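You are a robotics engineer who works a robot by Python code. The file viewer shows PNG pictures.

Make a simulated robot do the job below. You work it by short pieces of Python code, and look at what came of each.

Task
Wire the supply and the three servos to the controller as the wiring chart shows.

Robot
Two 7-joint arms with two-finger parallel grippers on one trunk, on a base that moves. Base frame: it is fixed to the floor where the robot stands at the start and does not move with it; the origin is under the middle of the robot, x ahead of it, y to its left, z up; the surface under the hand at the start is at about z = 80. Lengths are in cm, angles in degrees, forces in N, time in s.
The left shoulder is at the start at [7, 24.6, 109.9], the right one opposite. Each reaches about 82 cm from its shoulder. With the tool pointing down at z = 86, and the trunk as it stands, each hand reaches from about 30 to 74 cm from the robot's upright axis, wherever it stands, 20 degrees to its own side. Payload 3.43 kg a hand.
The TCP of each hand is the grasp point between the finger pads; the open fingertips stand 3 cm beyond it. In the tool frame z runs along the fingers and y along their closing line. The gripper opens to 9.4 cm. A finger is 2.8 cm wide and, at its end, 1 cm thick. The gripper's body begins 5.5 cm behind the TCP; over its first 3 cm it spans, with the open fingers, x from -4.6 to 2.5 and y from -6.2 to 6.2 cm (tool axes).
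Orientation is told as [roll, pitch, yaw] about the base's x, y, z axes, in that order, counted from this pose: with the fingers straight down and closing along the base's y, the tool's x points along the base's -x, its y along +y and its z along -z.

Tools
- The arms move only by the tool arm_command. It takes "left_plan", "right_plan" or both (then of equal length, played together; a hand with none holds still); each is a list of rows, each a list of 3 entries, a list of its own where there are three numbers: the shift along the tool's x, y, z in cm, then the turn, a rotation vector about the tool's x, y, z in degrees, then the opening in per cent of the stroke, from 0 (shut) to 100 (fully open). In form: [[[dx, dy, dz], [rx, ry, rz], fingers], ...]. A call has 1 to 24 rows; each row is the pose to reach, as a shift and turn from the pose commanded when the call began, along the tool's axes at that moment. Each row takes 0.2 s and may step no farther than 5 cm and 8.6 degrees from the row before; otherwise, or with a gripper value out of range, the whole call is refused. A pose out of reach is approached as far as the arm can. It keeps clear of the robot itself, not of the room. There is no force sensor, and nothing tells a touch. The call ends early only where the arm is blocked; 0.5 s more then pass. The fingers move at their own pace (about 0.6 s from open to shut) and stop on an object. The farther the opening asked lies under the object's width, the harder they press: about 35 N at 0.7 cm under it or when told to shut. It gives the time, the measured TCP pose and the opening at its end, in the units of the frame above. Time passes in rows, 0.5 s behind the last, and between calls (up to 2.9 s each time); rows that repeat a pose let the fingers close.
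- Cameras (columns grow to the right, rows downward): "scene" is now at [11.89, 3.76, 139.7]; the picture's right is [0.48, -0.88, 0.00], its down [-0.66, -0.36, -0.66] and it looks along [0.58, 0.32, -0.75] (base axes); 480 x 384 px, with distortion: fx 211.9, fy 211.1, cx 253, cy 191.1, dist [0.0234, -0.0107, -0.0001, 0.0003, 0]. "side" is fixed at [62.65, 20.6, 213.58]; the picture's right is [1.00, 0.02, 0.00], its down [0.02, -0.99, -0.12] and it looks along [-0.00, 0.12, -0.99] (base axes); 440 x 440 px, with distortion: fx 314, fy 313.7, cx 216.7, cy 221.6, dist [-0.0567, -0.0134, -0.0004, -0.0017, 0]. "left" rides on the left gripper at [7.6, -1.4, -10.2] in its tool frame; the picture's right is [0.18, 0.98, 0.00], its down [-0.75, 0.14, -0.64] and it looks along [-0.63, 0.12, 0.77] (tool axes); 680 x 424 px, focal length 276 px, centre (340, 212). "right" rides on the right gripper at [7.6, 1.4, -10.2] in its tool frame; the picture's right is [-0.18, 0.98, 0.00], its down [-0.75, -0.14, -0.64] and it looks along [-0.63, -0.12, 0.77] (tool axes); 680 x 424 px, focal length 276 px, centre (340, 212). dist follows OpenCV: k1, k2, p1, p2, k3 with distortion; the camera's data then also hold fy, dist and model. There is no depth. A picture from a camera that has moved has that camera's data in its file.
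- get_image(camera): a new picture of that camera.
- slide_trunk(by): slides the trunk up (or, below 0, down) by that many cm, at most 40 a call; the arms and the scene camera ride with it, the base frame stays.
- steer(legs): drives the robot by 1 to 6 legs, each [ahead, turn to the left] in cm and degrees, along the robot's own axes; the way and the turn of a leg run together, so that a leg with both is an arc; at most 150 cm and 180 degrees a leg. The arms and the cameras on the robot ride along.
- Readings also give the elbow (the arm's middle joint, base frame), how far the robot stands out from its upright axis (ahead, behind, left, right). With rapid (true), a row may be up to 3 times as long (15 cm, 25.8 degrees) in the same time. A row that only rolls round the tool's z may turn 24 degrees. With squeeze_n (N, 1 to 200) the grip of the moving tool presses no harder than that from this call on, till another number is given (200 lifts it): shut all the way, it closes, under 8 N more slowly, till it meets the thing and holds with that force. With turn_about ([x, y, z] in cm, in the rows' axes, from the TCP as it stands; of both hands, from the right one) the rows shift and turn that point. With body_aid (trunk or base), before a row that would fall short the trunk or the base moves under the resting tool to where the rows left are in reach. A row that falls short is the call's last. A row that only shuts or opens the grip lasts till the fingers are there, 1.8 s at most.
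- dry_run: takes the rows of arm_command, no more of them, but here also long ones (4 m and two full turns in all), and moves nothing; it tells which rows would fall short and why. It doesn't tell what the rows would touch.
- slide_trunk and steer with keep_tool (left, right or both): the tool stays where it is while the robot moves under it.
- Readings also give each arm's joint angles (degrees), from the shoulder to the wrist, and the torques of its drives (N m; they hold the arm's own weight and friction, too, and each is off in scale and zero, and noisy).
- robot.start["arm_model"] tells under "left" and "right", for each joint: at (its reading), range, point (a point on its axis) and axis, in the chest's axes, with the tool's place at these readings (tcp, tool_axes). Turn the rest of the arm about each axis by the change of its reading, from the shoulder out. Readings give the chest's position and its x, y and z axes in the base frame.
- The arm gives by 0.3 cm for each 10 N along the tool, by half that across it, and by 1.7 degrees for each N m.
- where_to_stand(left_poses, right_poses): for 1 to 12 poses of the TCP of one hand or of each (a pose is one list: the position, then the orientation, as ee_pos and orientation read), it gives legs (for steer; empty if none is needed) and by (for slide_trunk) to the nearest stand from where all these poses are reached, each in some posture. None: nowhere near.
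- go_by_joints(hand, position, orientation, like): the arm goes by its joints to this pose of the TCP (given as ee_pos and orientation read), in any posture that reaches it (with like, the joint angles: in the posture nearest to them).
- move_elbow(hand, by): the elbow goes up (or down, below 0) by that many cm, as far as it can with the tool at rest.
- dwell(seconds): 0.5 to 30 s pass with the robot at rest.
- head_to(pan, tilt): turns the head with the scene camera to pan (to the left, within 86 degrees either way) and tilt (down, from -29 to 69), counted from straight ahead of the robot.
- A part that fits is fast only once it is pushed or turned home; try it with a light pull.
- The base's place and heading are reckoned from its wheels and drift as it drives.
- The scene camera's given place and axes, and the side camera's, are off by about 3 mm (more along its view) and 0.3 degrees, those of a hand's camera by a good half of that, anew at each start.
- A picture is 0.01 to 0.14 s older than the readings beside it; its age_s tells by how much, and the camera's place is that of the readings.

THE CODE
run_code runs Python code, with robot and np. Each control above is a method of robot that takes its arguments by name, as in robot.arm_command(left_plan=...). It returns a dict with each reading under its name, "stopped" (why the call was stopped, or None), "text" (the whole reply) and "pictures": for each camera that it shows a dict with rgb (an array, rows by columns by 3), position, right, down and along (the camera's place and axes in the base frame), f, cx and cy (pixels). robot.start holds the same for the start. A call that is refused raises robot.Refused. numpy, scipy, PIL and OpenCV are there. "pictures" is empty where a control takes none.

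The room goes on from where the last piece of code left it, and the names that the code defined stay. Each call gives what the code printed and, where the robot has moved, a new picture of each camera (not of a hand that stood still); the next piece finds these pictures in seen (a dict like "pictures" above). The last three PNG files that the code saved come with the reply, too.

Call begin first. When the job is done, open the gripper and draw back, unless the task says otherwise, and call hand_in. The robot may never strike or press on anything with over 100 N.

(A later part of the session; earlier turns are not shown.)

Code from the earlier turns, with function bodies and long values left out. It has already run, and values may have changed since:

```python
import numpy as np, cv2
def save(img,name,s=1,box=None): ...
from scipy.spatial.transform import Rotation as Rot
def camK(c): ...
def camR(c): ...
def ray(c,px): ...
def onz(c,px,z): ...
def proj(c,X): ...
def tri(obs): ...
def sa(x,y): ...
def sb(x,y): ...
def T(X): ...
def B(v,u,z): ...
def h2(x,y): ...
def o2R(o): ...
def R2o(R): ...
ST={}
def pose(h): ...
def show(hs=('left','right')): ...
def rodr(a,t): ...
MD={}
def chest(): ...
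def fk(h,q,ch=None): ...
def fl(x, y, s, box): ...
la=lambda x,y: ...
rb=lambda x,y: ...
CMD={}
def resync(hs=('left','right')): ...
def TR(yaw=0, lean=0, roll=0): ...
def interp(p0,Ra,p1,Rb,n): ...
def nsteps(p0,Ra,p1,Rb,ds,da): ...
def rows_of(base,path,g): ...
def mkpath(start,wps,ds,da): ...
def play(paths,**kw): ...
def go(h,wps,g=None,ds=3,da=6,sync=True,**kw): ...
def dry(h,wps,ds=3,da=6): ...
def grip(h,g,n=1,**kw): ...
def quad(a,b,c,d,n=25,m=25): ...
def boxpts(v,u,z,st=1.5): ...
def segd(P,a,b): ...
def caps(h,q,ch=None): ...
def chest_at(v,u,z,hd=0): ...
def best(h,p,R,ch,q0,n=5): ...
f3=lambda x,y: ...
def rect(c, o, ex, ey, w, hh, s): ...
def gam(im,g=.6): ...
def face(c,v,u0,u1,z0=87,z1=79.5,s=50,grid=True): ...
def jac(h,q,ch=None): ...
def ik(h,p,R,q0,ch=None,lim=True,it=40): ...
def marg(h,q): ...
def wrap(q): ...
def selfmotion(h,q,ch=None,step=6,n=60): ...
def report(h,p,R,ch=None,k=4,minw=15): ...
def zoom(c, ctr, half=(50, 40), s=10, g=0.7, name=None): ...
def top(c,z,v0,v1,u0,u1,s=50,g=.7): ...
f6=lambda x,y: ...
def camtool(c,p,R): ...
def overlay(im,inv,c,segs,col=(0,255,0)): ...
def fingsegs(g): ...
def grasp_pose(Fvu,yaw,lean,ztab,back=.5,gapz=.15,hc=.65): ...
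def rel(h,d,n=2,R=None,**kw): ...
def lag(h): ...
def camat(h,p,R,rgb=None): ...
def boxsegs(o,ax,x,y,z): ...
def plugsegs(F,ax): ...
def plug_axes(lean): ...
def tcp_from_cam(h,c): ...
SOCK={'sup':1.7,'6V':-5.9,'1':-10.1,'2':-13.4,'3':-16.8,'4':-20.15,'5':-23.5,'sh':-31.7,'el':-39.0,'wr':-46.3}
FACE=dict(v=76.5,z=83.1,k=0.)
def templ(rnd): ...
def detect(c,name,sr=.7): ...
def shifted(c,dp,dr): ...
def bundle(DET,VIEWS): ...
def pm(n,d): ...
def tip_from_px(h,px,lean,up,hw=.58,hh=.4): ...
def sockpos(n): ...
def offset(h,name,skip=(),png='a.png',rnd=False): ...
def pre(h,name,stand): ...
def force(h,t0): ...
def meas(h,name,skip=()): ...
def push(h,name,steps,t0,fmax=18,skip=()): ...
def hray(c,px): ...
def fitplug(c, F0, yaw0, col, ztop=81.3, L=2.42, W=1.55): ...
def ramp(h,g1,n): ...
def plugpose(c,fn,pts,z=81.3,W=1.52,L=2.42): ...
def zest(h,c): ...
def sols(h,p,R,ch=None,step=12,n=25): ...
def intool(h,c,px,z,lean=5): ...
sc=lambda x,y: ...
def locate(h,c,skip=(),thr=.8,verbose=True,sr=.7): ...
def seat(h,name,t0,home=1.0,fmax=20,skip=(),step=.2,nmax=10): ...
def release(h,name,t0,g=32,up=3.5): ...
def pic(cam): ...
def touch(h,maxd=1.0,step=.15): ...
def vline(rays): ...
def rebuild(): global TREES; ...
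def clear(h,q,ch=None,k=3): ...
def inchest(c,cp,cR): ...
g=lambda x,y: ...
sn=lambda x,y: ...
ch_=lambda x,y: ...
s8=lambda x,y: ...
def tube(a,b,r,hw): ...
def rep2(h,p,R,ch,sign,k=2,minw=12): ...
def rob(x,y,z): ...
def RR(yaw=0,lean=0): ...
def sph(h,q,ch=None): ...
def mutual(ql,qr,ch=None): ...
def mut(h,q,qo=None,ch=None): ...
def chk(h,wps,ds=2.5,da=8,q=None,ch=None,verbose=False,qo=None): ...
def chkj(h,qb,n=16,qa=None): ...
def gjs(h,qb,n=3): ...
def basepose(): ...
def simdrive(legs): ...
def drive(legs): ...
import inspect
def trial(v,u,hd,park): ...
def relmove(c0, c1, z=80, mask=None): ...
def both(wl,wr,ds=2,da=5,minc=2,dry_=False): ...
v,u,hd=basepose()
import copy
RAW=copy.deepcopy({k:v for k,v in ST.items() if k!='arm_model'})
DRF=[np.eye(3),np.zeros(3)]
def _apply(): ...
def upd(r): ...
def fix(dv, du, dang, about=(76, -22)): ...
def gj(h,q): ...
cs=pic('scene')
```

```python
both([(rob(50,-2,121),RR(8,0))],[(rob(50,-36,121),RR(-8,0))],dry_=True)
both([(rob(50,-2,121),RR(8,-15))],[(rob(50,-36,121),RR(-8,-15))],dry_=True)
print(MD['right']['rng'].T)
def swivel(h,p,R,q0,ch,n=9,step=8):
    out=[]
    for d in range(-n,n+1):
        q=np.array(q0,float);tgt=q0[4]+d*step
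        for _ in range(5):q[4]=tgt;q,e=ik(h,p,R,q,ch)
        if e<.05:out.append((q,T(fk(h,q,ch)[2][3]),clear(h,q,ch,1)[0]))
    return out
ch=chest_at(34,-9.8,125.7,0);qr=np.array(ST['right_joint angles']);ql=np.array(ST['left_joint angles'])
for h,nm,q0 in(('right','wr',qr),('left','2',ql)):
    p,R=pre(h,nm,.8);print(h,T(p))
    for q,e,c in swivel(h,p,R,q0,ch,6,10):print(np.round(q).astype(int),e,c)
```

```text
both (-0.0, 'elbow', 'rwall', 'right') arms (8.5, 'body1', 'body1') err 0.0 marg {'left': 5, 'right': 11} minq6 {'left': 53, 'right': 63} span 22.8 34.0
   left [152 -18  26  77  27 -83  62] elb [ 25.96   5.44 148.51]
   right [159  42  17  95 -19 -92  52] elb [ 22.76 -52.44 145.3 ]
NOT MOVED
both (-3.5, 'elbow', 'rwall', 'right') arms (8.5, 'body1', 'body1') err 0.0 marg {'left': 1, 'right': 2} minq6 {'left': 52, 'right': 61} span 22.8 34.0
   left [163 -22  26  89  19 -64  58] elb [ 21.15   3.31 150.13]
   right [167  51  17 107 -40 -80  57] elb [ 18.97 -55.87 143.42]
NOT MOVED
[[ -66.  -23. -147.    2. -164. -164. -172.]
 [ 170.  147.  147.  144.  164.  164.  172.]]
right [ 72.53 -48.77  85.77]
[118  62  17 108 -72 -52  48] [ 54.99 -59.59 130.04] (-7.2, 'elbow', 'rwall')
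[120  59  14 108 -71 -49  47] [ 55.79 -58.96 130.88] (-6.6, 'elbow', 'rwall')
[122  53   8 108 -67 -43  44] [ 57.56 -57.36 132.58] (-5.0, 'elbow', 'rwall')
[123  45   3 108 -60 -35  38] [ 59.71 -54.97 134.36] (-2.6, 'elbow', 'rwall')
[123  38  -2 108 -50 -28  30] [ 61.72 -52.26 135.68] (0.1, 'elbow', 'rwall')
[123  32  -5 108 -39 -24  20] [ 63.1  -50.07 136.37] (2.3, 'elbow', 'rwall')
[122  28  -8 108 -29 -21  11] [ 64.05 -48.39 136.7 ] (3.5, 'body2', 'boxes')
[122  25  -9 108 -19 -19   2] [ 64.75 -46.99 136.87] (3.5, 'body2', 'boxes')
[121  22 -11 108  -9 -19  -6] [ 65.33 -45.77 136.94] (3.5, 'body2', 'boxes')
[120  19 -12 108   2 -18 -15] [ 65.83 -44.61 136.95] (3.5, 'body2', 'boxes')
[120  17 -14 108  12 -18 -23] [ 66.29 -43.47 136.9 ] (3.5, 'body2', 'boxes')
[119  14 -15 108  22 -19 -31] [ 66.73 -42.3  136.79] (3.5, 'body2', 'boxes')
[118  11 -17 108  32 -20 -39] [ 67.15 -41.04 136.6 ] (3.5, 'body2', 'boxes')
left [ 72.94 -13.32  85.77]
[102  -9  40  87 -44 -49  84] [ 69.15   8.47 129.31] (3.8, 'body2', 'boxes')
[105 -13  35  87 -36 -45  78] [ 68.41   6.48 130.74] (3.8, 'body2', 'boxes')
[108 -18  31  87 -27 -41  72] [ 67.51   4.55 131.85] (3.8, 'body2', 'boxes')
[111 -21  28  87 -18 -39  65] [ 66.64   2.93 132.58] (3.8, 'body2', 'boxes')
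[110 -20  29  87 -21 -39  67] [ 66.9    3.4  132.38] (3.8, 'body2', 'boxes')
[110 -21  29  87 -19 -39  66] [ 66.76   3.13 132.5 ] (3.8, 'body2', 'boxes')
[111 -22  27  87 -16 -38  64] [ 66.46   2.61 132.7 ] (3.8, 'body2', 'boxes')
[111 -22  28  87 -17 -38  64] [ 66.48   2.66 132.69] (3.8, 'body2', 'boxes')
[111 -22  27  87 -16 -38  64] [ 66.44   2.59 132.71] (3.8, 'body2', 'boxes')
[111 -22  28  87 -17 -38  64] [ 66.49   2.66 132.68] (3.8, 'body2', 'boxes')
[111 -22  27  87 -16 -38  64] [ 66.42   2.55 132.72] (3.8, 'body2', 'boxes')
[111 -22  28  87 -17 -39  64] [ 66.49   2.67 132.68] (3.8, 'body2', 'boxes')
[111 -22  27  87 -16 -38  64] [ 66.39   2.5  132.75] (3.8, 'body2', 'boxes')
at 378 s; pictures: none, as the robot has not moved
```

```python
r=upd(robot.move_elbow(hand='right',by=6));resync();show(['right']);print(r['text'][:200])
for x,z in((54,119),(56,121),(52,118)):
    both([(rob(x,0,z),RR(8,0))],[(rob(x,-34,z),RR(-8,0))],dry_=True)
```

```text
right vuz [ 51.45 -20.39 108.03] ori [-0.   0.1 -3.9] gap 1.51 elb [ 28.45 -30.67 149.34] q [150.   -3.8  18.2 107.1   5.  -50.8  42.1]
base [  4.45  -9.75 125.72] 1.0 t 378.7 stopped None
t: 378.7
left_ee_pos: [46.86, 17.41, 107.94]
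left_orientation: [0.3, 0.1, 26.1]
left_finger_gap: 1.48
left_joint angles: [150.5, -10.1, 17.6, 105.2, 12.9, -51.1, 38.9]
left_joint torques: [13.5, 4.42,
both (9.0, 'body2', 'chart', 'left') arms (8.5, 'body1', 'body1') err 0.0 marg {'left': 6, 'right': 16} minq6 {'left': 54, 'right': 52} span 22.8 34.0
   left [144 -17  22  70  25 -84  59] elb [ 29.04   6.02 146.33]
   right [153  17   1  87   5 -78  30] elb [ 27.21 -41.98 149.02]
both (9.0, 'body2', 'chart', 'left') arms (8.5, 'body1', 'body1') err 0.0 marg {'left': 6, 'right': 17} minq6 {'left': 54, 'right': 53} span 22.7 34.0
   left [141 -17  21  62  27 -91  62] elb [ 30.34   6.11 145.15]
   right [150  16   2  79   8 -84  32] elb [ 28.39 -41.63 148.31]
both (9.1, 'body2', 'chart', 'left') arms (8.5, 'body1', 'body1') err 0.0 marg {'left': 6, 'right': 14} minq6 {'left': 53, 'right': 52} span 22.8 34.0
   left [148 -17  23  77  24 -79  58] elb [ 27.72   5.99 147.42]
   right [156  17  -1  93   3 -74  29] elb [ 25.87 -42.23 149.77]
at 379 s; pictures: scene, side
```

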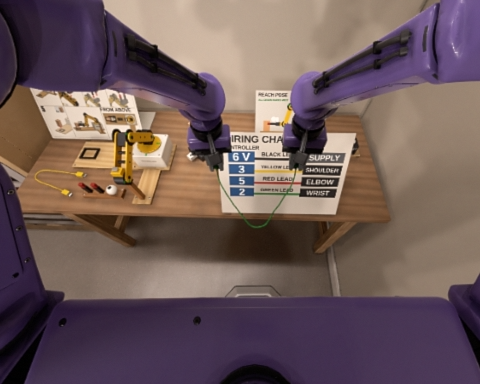

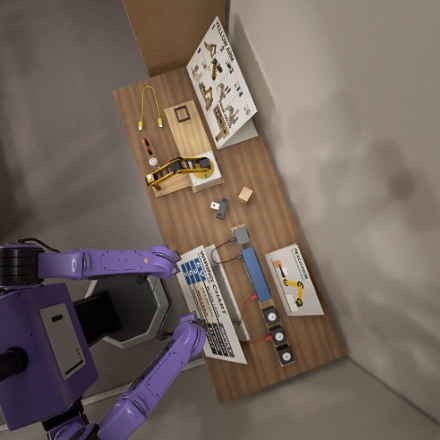

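```python
if both([(rob(54,1,121),RR(12,0))],[(rob(54,-33,121),RR(-12,0))]):
    show();cs=pic('scene');sd=pic('side')
    save(cs['rgb'],'a.png',4,(170,70,420,260));save(sd['rgb'],'b.png',5,(110,220,280,400))
```

```text
both (9.1, 'body2', 'chart', 'left') arms (8.5, 'body1', 'body1') err 0.0 marg {'left': 6, 'right': 15} minq6 {'left': 54, 'right': 53} span 22.8 34.0
   left [146 -17  21  70  27 -87  63] elb [ 28.42   6.47 147.05]
   right [154  15   1  86   8 -81  35] elb [ 26.73 -41.09 149.62]
left vuz [ 58.24  -7.33 120.83] ori [-0.4 -0.2 13.1] gap 1.48 elb [ 29.08   7.9  147.38] q [145.  -12.9  25.1  70.6  20.4 -85.8  65.9]
right vuz [ 58.73 -41.46 121.02] ori [  0.1   0.1 -10.9] gap 1.51 elb [ 26.67 -41.05 149.66] q [154.1  14.8   0.5  85.7   8.8 -81.1  34.5]
base [  4.45  -9.75 125.73] 1.0 t 381.9 stopped None
at 382 s; pictures: scene, right, left, side, a.png, b.png
```

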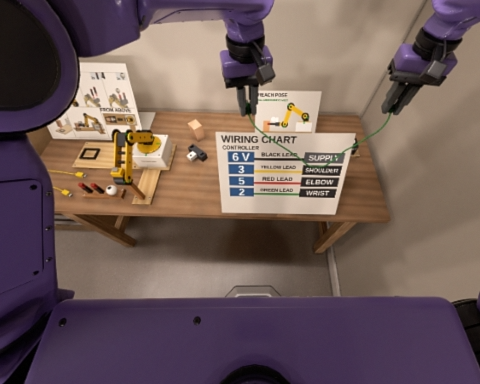

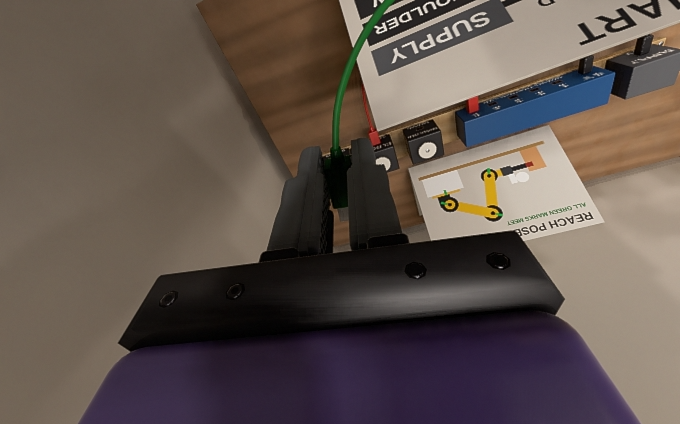

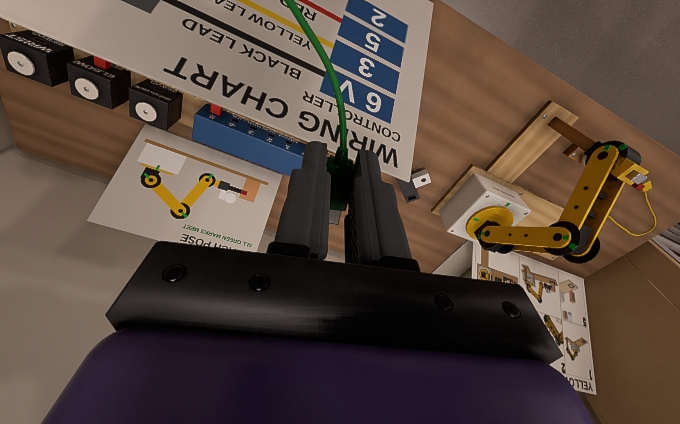

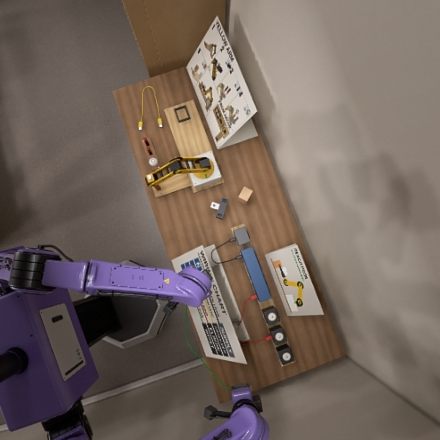

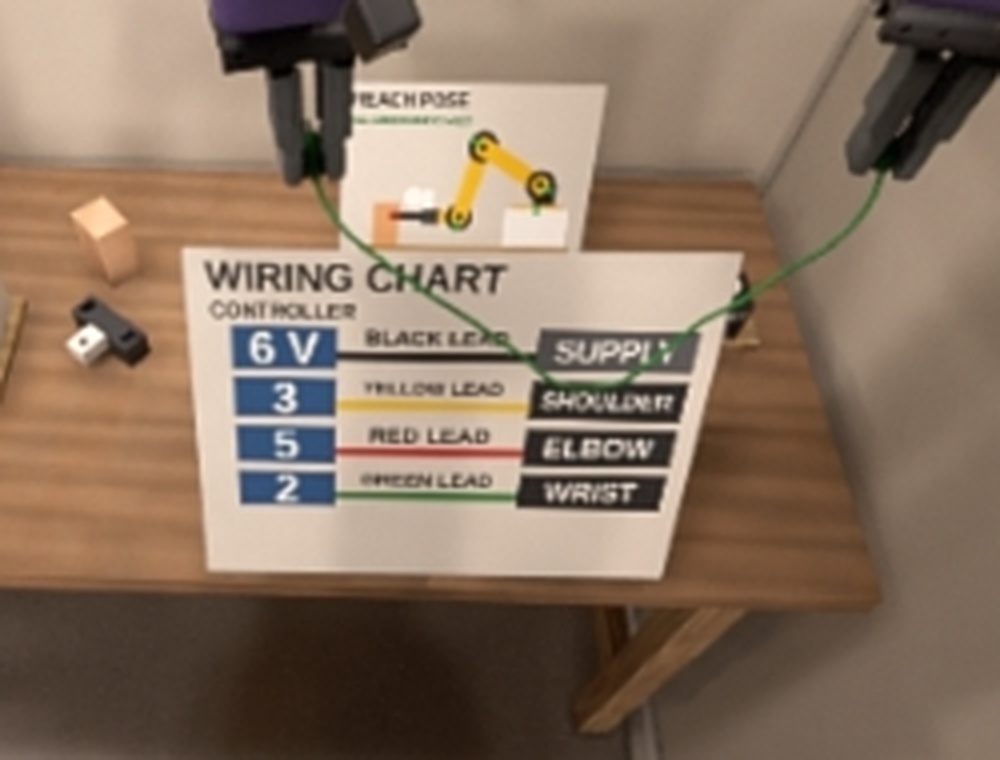

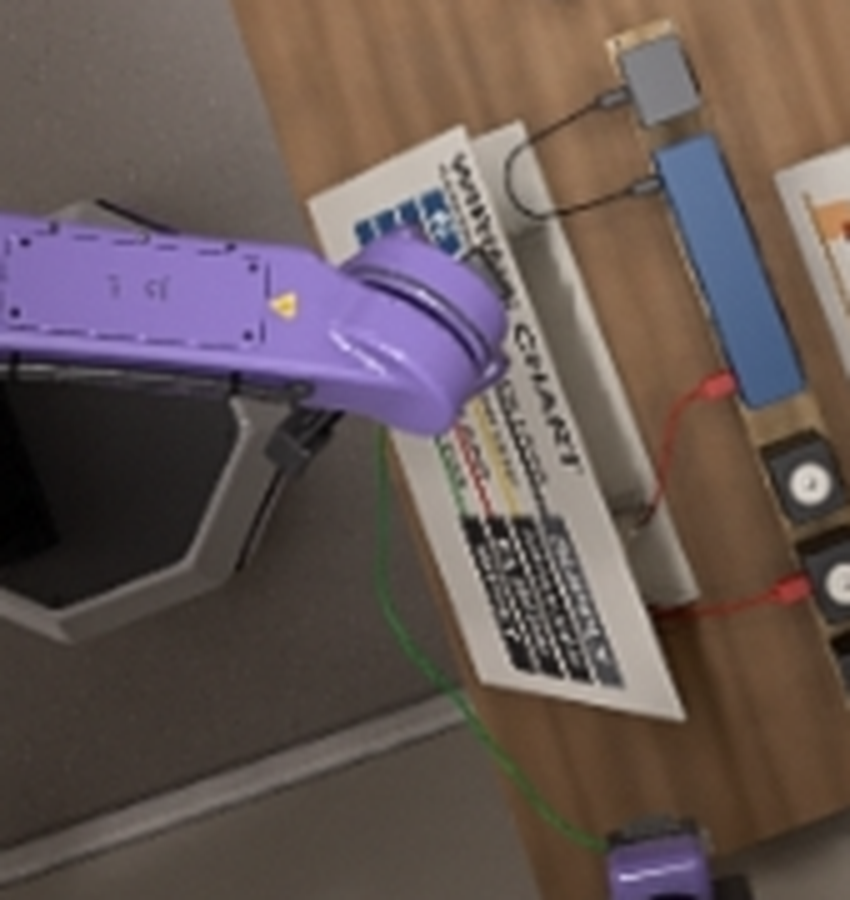

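```python
def upd(r):
    for k,v in r.items():
        if k not in('pictures','text'): RAW[k]=v
    _apply();Rd,td=DRF
    for n,c in (r.get('pictures') or {}).items():
        if n=='side':continue
        c['position']=Rd@np.array(c['position'],float)+td
        for k in('right','down','along'):c[k]=Rd@np.array(c[k],float)
    return r
sd=pic('side');print(sd['position'])
for z in(104,107,110,113):print(z,T(onz(cs,(317.5,167),z)),T(onz(sd,(187.6,342.4),z)))
```

```text
[ 62.65  20.59 213.58]
104 [ 53.34 -27.42 104.  ] [ 46.97 -26.48 104.  ]
107 [ 51.1  -26.33 107.  ] [ 47.49 -25.84 107.  ]
110 [ 48.85 -25.25 110.  ] [ 48.01 -25.2  110.  ]
113 [ 46.61 -24.17 113.  ] [ 48.53 -24.56 113.  ]
at 382 s; pictures: none, as the robot has not moved
```

```python
if both([(rob(54,1,123),RR(12,0))],[(rob(54,-33.5,123),RR(-12,0))]):
    drive([[29.4,-1]]);show();cs=pic('scene');sd=pic('side')
    save(cs['rgb'],'a.png',2.5);save(sd['rgb'],'b.png',4,(110,200,340,420))
```

```text
both (11.0, 'body2', 'rwall', 'right') arms (20.1, 'body1', 'body1') err 0.0 marg {'left': 10, 'right': 15} minq6 {'left': 88, 'right': 83} span 34.3 34.5
   left [146 -13  26  68  22 -90  68] elb [ 28.74   8.   147.33]
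   right [155  15   0  84  10 -85  35] elb [ 26.16 -41.07 149.91]
drive (8.7, 'body2', 'bwall', 'right') base 21.5 end [33.8 -9.5 -0. ]
base [33.43 -9.37 -0.3 ] None
left vuz [ 87.64  -8.38 123.02] ori [ 0.2  0.4 11.7] gap 1.48 elb [ 58.89   7.71 147.52] q [145.8 -12.8  25.7  68.   22.5 -91.   68.2]
right vuz [ 87.75 -42.85 123.02] ori [  0.    0.3 -12.2] gap 1.51 elb [ 55.11 -41.18 149.77] q [155.1  14.8   0.4  83.5  10.4 -84.9  35.3]
base [ 33.43  -9.37 125.79] -0.3000000000000007 t 386.2 stopped None
at 386 s; pictures: scene, right, left, side, a.png, b.png
```

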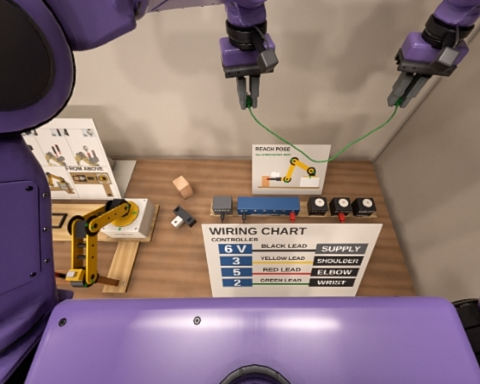

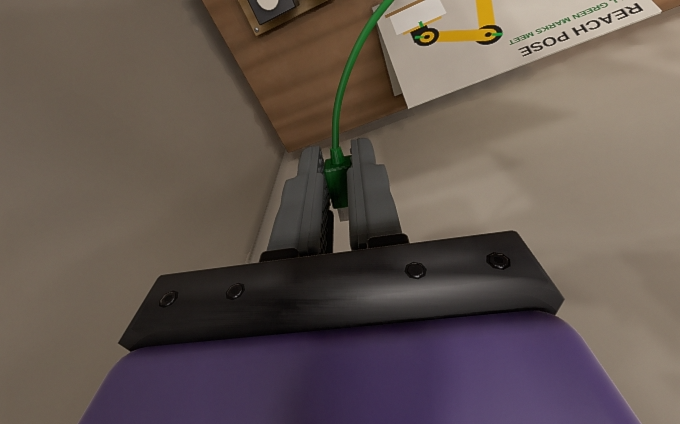

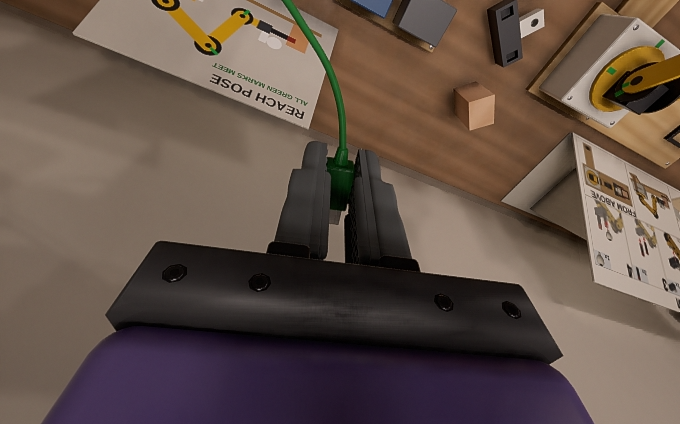

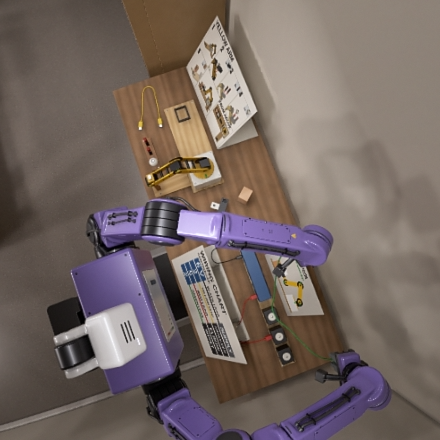

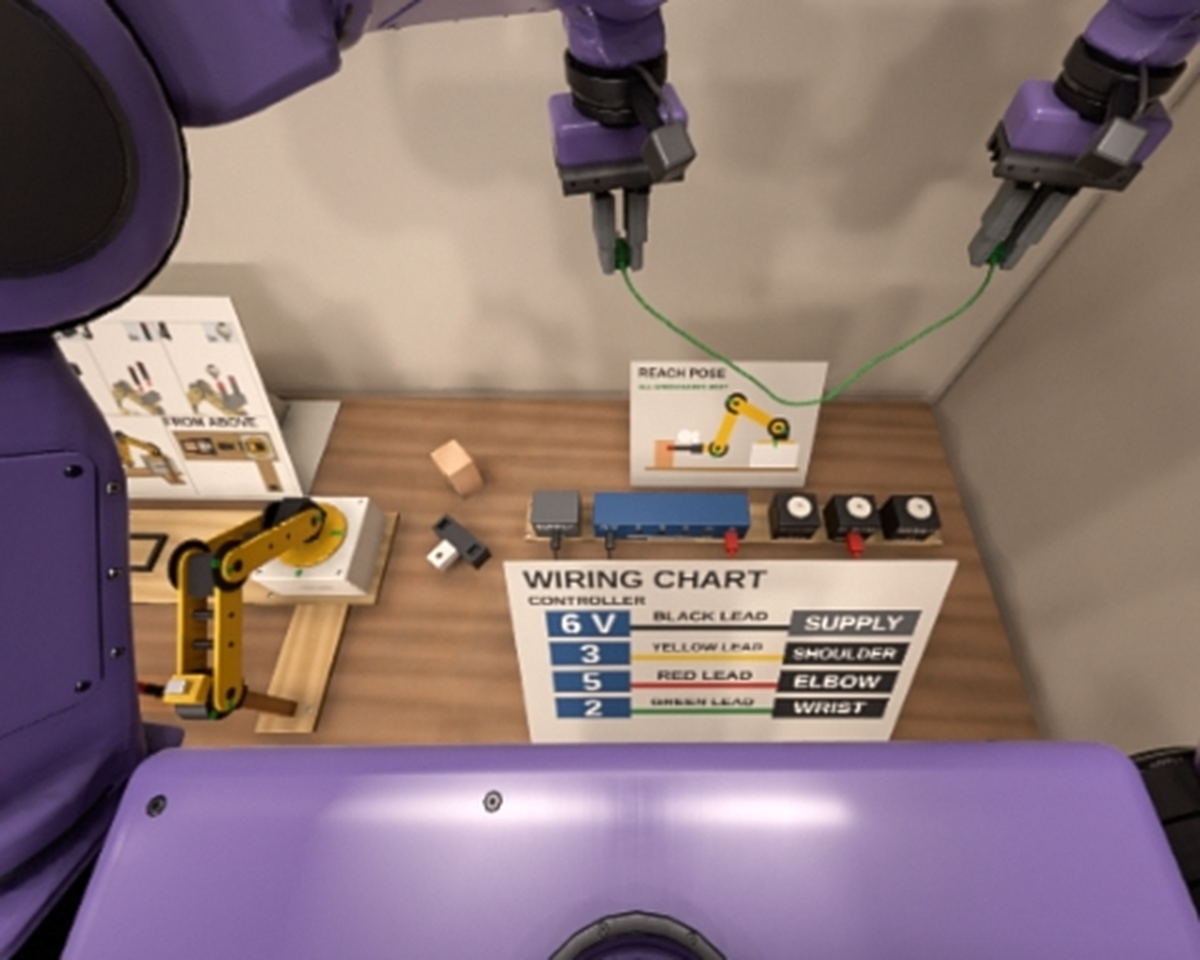

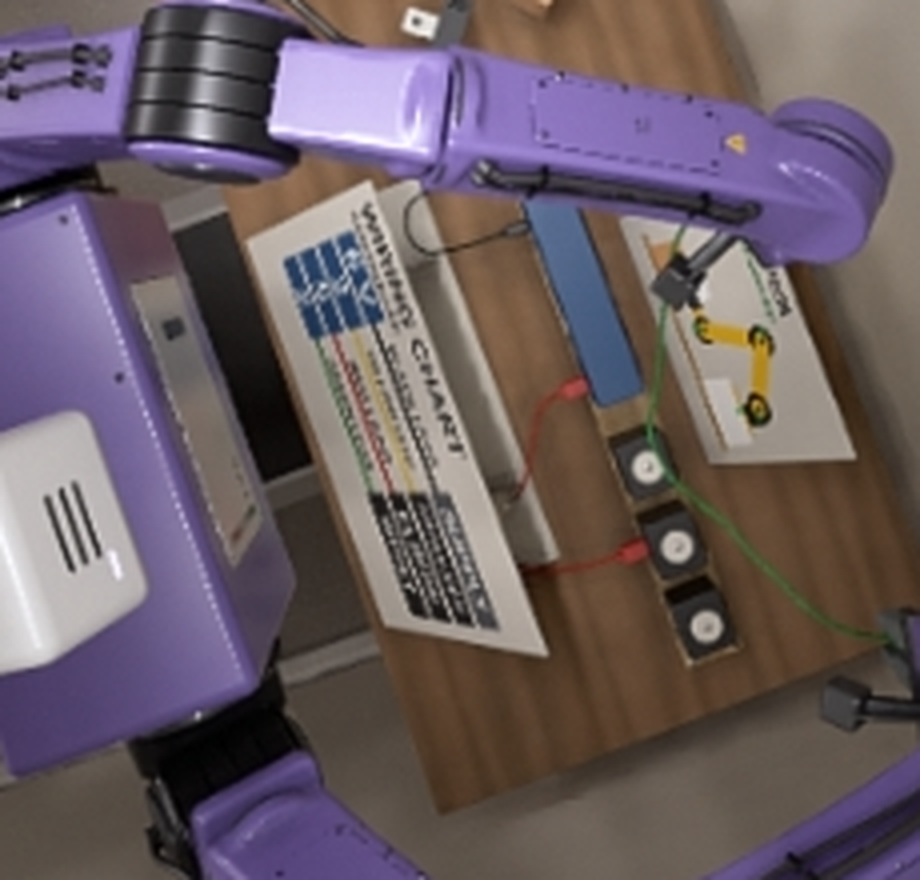

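```python
wl=[(B(82,-10,111),TR(8,4)),(B(78.5,-12,99),TR(4,8))];wr=[(B(82,-45,111),TR(-8,3)),(B(78.5,-47,99),TR(-4,5))]
both(wl+[(B(73.5,-13.3,91.5),TR(0,8))],wr+[(B(73.5,-48.5,91.5),TR(0,5))],dry_=True)
if both(wl,wr):
    show();cs=pic('scene');sd=pic('side');cl=pic('left');cr=pic('right')
    save(np.hstack([gam(cl['rgb'][::-1,::-1].copy(),.7),gam(cr['rgb'][::-1,::-1].copy(),.7)]),'a.png',1.3)
```

```text
both (3.0, 'cam', 'chart', 'left') arms (20.3, 'body1', 'body1') err 0.0 marg {'left': 1, 'right': 14} minq6 {'left': 43, 'right': 29} span 34.5 35.2
   left [121 -22  30  91  -7 -43  61] elb [ 64.61   3.21 137.19]
   right [133  27 -10 111 -24 -29  10] elb [ 61.29 -47.61 140.99]
NOT MOVED
both (6.1, 'body2', 'rwall', 'right') arms (20.3, 'body1', 'body1') err 0.0 marg {'left': 1, 'right': 14} minq6 {'left': 55, 'right': 45} span 34.5 35.0
   left [131 -22  26  87  12 -55  54] elb [ 62.48   3.56 141.12]
   right [141  25  -7 106 -14 -45  16] elb [ 59.41 -46.16 144.31]
NOT MOVED
at 386 s; pictures: none, as the robot has not moved
```

```python
r=upd(robot.move_elbow(hand='left',by=-2.5));resync();show(['left'])
both(wl+[(B(73.5,-13.3,91.5),TR(0,8))],wr+[(B(73.5,-48.5,91.5),TR(0,5))],dry_=True)
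if both(wl,wr):
    show();cs=pic('scene');sd=pic('side');cl=pic('left');cr=pic('right')
    save(np.hstack([gam(cl['rgb'][::-1,::-1].copy(),.7),gam(cr['rgb'][::-1,::-1].copy(),.7)]),'a.png',1.3)
```

```text
left vuz [ 87.45  -8.3  123.16] ori [ 0.1  0.3 11.9] gap 1.48 elb [ 62.61  13.56 145.13] q [136.    0.5  47.1  68.   -1.8 -96.8  84.6]
base [ 33.43  -9.38 125.81] -0.3000000000000007 t 387.8 stopped None
both (3.0, 'cam', 'chart', 'left') arms (20.3, 'body1', 'body1') err 0.0 marg {'left': 12, 'right': 14} minq6 {'left': 50, 'right': 29} span 34.5 35.2
   left [113 -11  39  91 -30 -50  78] elb [ 67.37   7.97 134.78]
   right [133  27 -10 111 -24 -29  10] elb [ 61.25 -47.61 140.98]
both (6.1, 'body2', 'rwall', 'right') arms (20.3, 'body1', 'body1') err 0.0 marg {'left': 18, 'right': 14} minq6 {'left': 62, 'right': 45} span 34.5 35.0
   left [119  -5  43  87 -21 -62  78] elb [ 66.84  11.02 137.86]
   right [141  24  -7 106 -14 -45  16] elb [ 59.38 -46.17 144.29]
left vuz [ 78.68 -12.1   98.84] ori [-0.   8.   3.9] gap 1.48 elb [ 66.76  11.06 137.84] q [118.7  -4.5  42.8  86.7 -21.6 -62.9  78. ]
right vuz [ 78.83 -47.06  99.11] ori [ 0.2  4.6 -4. ] gap 1.51 elb [ 59.17 -46.25 144.02] q [140.7  24.3  -6.7 105.3 -13.  -45.   15.4]
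base [ 33.43  -9.38 125.84] -0.3000000000000007 t 391.8 stopped None
at 392 s; pictures: scene, right, left, side, a.png
```

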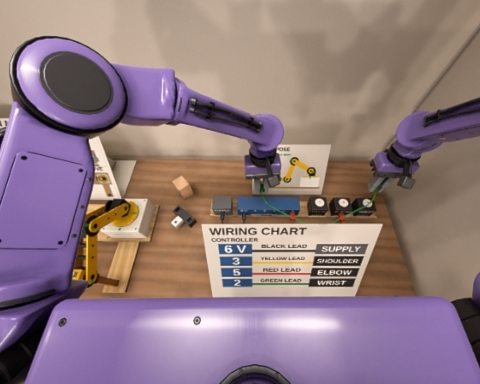

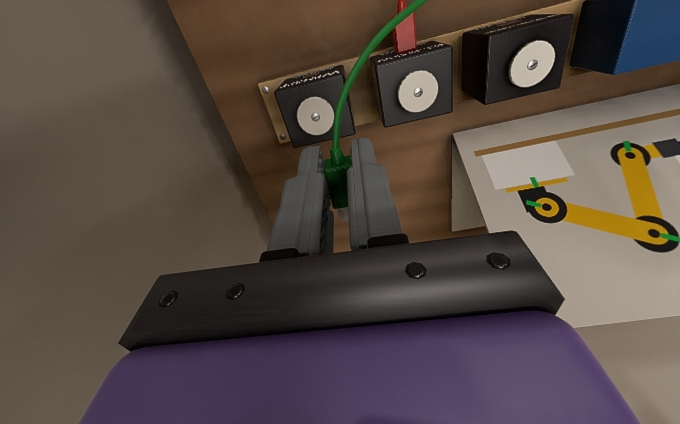

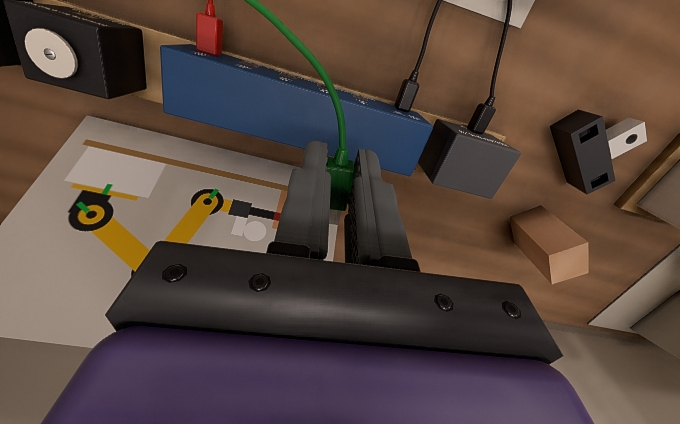

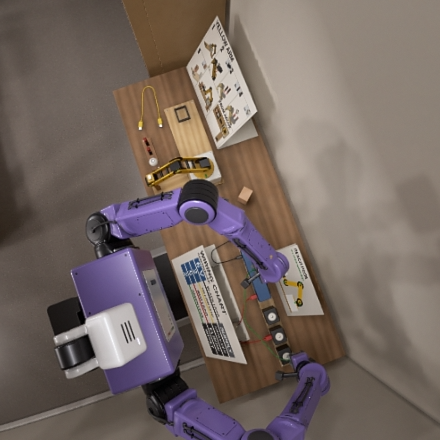

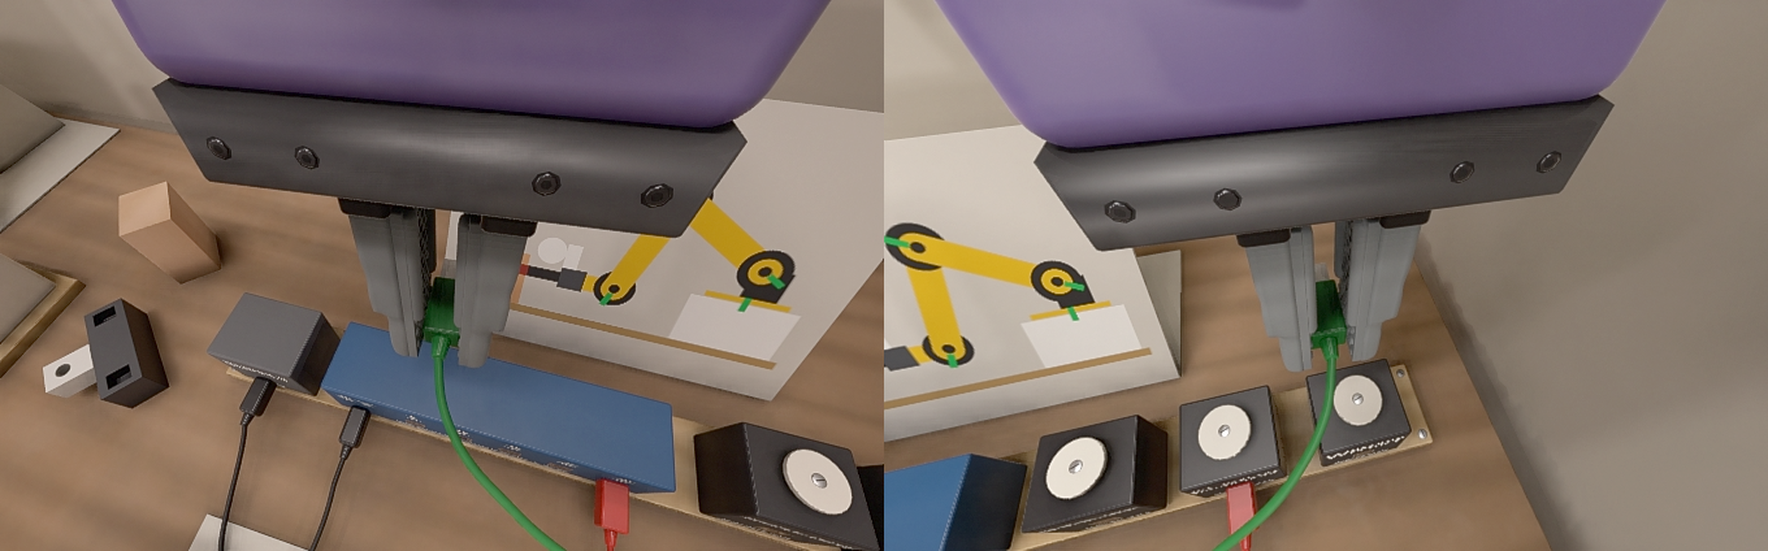

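```python
a=top(cl,83.86,71,80,4,-26,40);b=top(cr,83.86,71,80,-26,-56,40)
for im,u0,ns in((a,4,('5','2')),(b,-26,('el','wr'))):
    for n in ns:
        X=T(sockpos(n));cv2.drawMarker(im,(int((u0-X[1])*40),int((80-X[0])*40)),(0,255,255),cv2.MARKER_CROSS,20,1)
save(np.vstack([a,b]),'a.png')
```

```text
at 392 s; pictures: a.png
```

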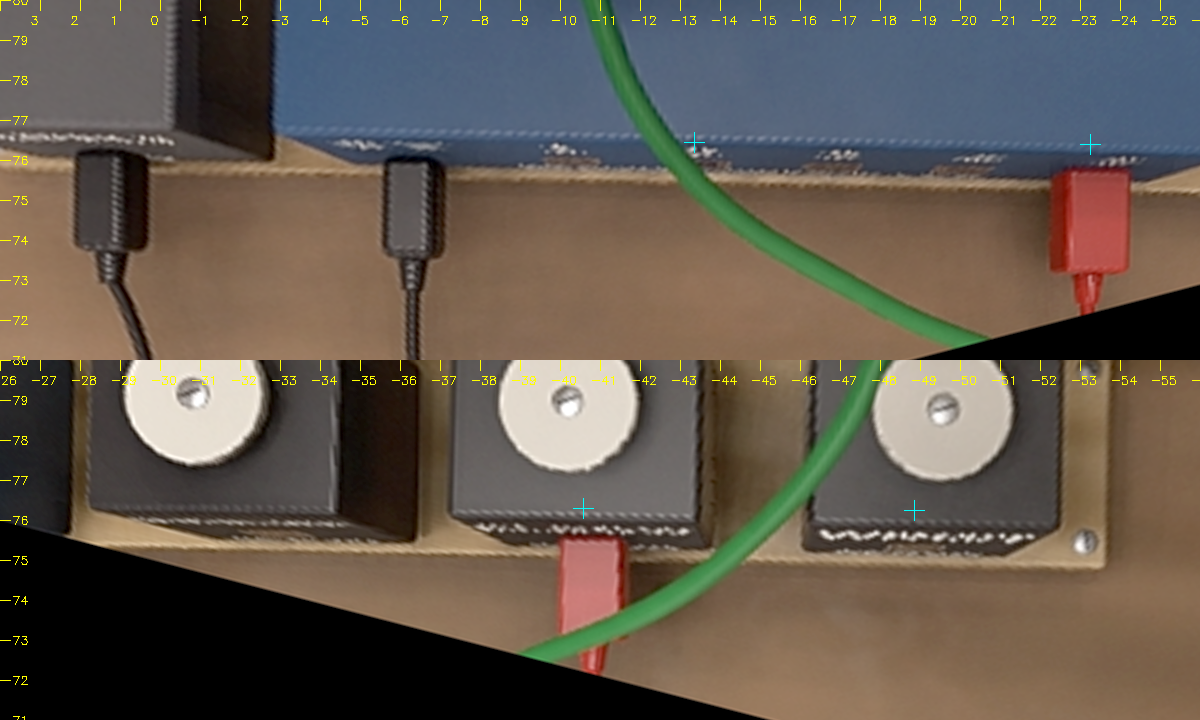

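```python
fix(-.47,-.2,-.55)
pl,Rl=pre('left','2',1.0);pr,Rr=pre('right','wr',1.0);print(T(pl),T(pr))
wl=[(B(76,-12.8,93.5),Rl),(pl+B(0,0,4.5),Rl),(pl+B(0,0,1),Rl)];wr=[(B(76,-48,93.5),Rr),(pr+B(0,0,4.5),Rr),(pr+B(0,0,1),Rr)]
if both(wl,wr,ds=1.2,minc=1.5):
    show();cs=pic('scene');sd=pic('side');cl=pic('left');cr=pic('right')
    save(np.hstack([gam(cl['rgb'][::-1,::-1].copy(),.7),gam(cr['rgb'][::-1,::-1].copy(),.7)]),'a.png',1.3)
    for h,c in(('left',cl),('right',cr)):
        for n in SOCK:
            d=detect(c,n)
            if d:print(h,n,round(d[1],2),d[2]-T(sockpos(n)))
```

```text
[ 72.74 -13.32  85.77] [ 72.33 -48.77  85.77]
both (3.1, 'cam', 'chart', 'left') arms (20.9, 'body1', 'body1') err 0.0 marg {'left': 9, 'right': 30} minq6 {'left': 45, 'right': 21} span 35.0 35.5
   left [107 -14  36  87 -34 -45  78] elb [ 67.92   6.63 131.54]
   right [124  28 -10 109 -26 -21   8] elb [ 63.81 -47.78 137.68]
left vuz [ 72.6  -13.2   86.84] ori [ 0.2   8.3  -0.05] gap 1.48 elb [ 67.75   6.43 131.88] q [107.2 -14.8  35.4  87.7 -32.7 -45.   77.7]
right vuz [ 72.22 -48.69  86.57] ori [-0.2   5.2  -0.25] gap 1.51 elb [ 64.28 -47.56 137.53] q [123.5  27.1  -9.5 108.5 -24.5 -20.9   7. ]
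base [ 33.78  -9.58 125.95] 0.25 t 395.2 stopped None
left sup 0.17 [-0.   -0.58 -0.67]
left 6V 0.09 [-0.    0.63 -0.05]
left 1 0.15 [-0.    0.4   0.09]
left 2 0.22 [0.   0.69 0.32]
left 3 0.45 [0.   0.05 0.32]
left 4 0.89 [-0.    0.04  0.3 ]
right sh 0.81 [ 0.    0.11 -0.01]
right wr 0.29 [-0.   -0.62  0.14]
at 395 s; pictures: scene, right, left, side, a.png
```

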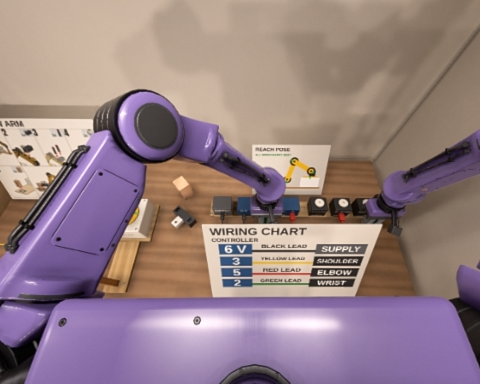

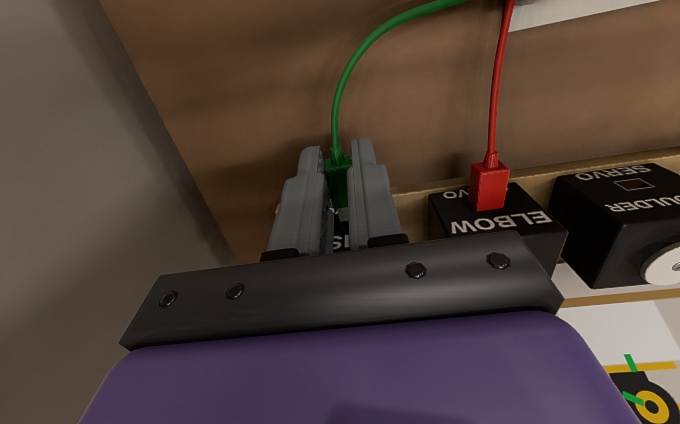

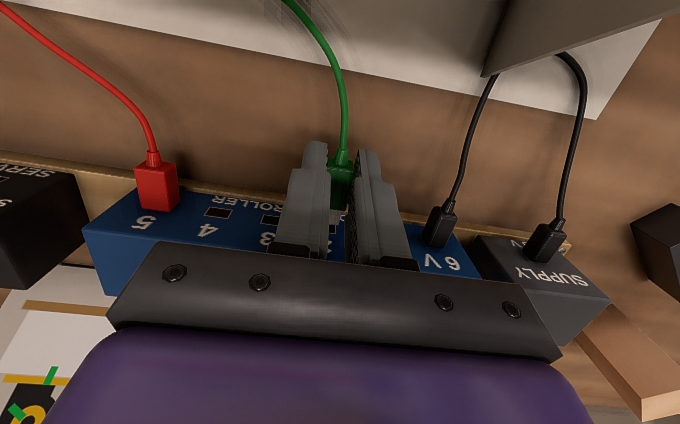

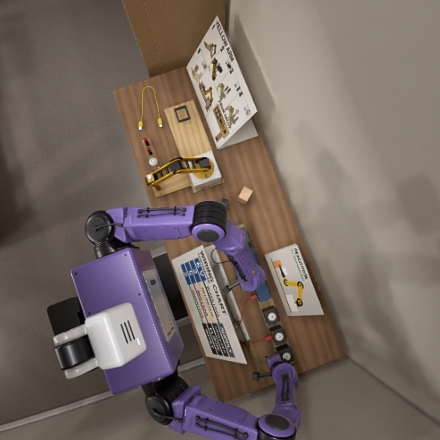

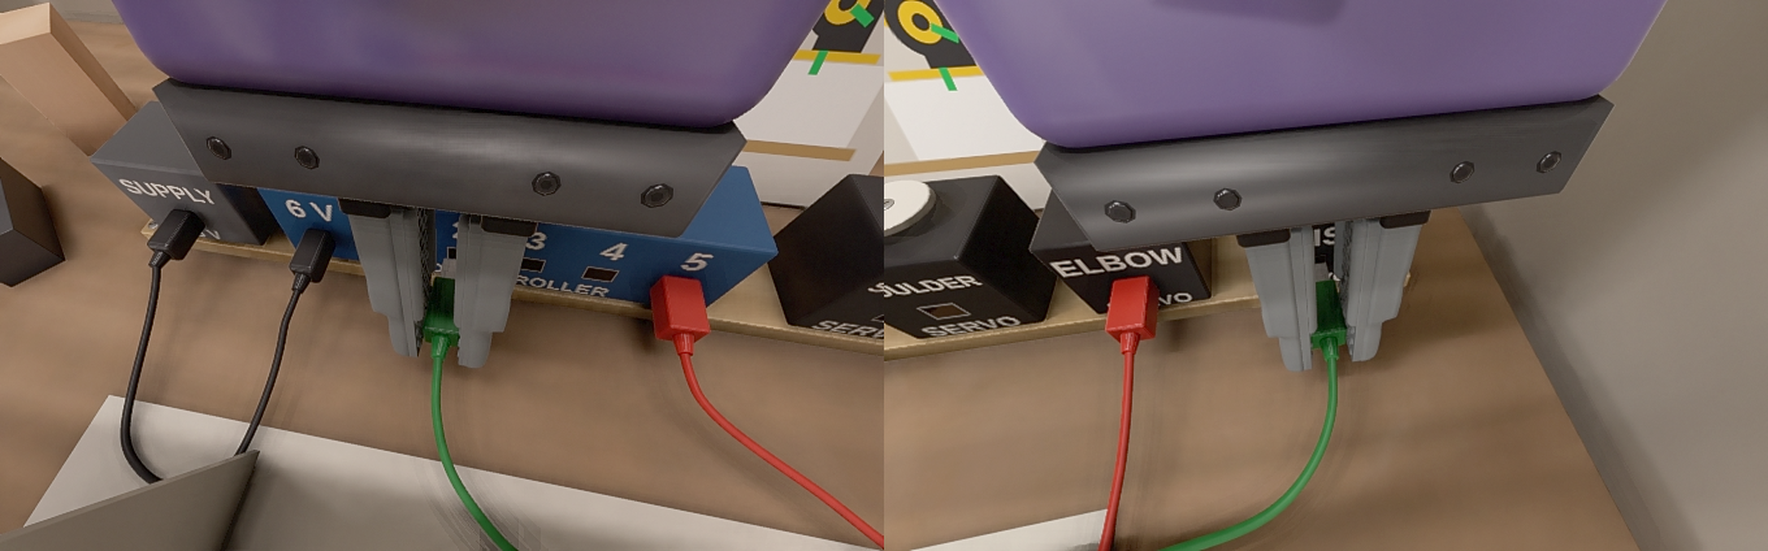

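```python
VW={'l0':cl,'r0':cr}
for i,(dl,dr) in enumerate([((-1.3,-1.7,.8),(-1.3,4.2,1.0)),((-1.0,3.5,2.2),(-1.0,6.0,3.0)),((-1.8,1.6,0.2),(-2.0,3.6,1.2))]):
    if both([(pl+B(*dl),Rl)],[(pr+B(*dr),Rr)],ds=1.2,minc=1.2):
        VW['l%d'%(i+1)]=pic('left');VW['r%d'%(i+1)]=pic('right')
DET=[]
for vn,c in VW.items():
    for n in ('1','2','3','4','sh','wr'):
        d=detect(c,n)
        if d and d[1]>.7:print(vn,n,round(d[1],2),d[2]-T(sockpos(n)));DET.append((vn,n,d[0],d[1]))
res=bundle(DET,VW)
save(np.vstack([np.hstack([gam(VW[a+str(i)]['rgb'][::-1,::-1][130:330].copy(),.7) for a in'lr']) for i in range(4) if 'l%d'%i in VW]),'a.png',1.2)
```

```text
both (3.7, 'cam', 'chart', 'left') arms (15.4, 'body1', 'body1') err 0.0 marg {'left': 5, 'right': 30} minq6 {'left': 45, 'right': 15} span 29.6 34.0
   left [107 -18  36  87 -33 -45  79] elb [ 67.38   5.01 131.49]
   right [124  20  -8 114 -24 -15  11] elb [ 65.23 -44.36 138.43]
both (2.4, 'cam', 'chart', 'right') arms (16.2, 'body2', 'body2') err 0.01 marg {'left': 10, 'right': 27} minq6 {'left': 44, 'right': 16} span 30.3 33.0
   left [109  -7  37  96 -42 -44  82] elb [ 68.44  10.12 133.14]
   right [127  18  -7 117 -22 -17  13] elb [ 64.74 -43.02 140.24]
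both (2.8, 'cam', 'chart', 'right') arms (18.9, 'body2', 'body2') err 0.0 marg {'left': 12, 'right': 27} minq6 {'left': 43, 'right': 15} span 33.1 33.5
   left [106 -11  37  93 -42 -43  83] elb [ 68.4    8.22 131.3 ]
   right [125  21  -9 116 -24 -15   9] elb [ 64.79 -44.74 138.69]
l0 4 0.89 [-0.    0.04  0.3 ]
r0 sh 0.81 [ 0.    0.11 -0.01]
l1 4 0.88 [-0.    0.07  0.19]
l1 sh 0.9 [0.   0.01 0.11]
r1 sh 0.86 [ 0.    0.05 -0.01]
l2 3 0.88 [ 0.   -0.15  0.07]
l2 4 0.87 [ 0.   -0.21  0.04]
r2 sh 0.84 [ 0.    0.15 -0.14]
l3 3 0.83 [-0.    0.15  0.28]
l3 4 0.84 [0.   0.16 0.26]
r3 sh 0.85 [ 0.   -0.08 -0.07]
v,z,k 76.39079084669176 83.32103643126855 0.012616508037106004 sd [0.05 0.05 0.  ] {'3': np.float64(-16.64), '4': np.float64(-19.96), 'sh': np.float64(-32.41)}
0.3930069814274475
[[-0.06 -0.02 -0.04 -0.01  0.05 -0.01]
 [-0.01 -0.05 -0.01 -0.    0.02 -0.07]
 [ 0.02  0.13 -0.03  0.09  0.    0.06]
 [-0.04 -0.1  -0.01 -0.05  0.03 -0.06]
 [ 0.02 -0.01 -0.   -0.01 -0.01 -0.02]
 [ 0.01 -0.    0.01  0.   -0.01 -0.01]
 [ 0.08 -0.02  0.02 -0.01 -0.06 -0.05]
 [-0.02  0.08  0.07  0.08 -0.01  0.04]]
at 399 s; pictures: scene, right, left, side, a.png
```

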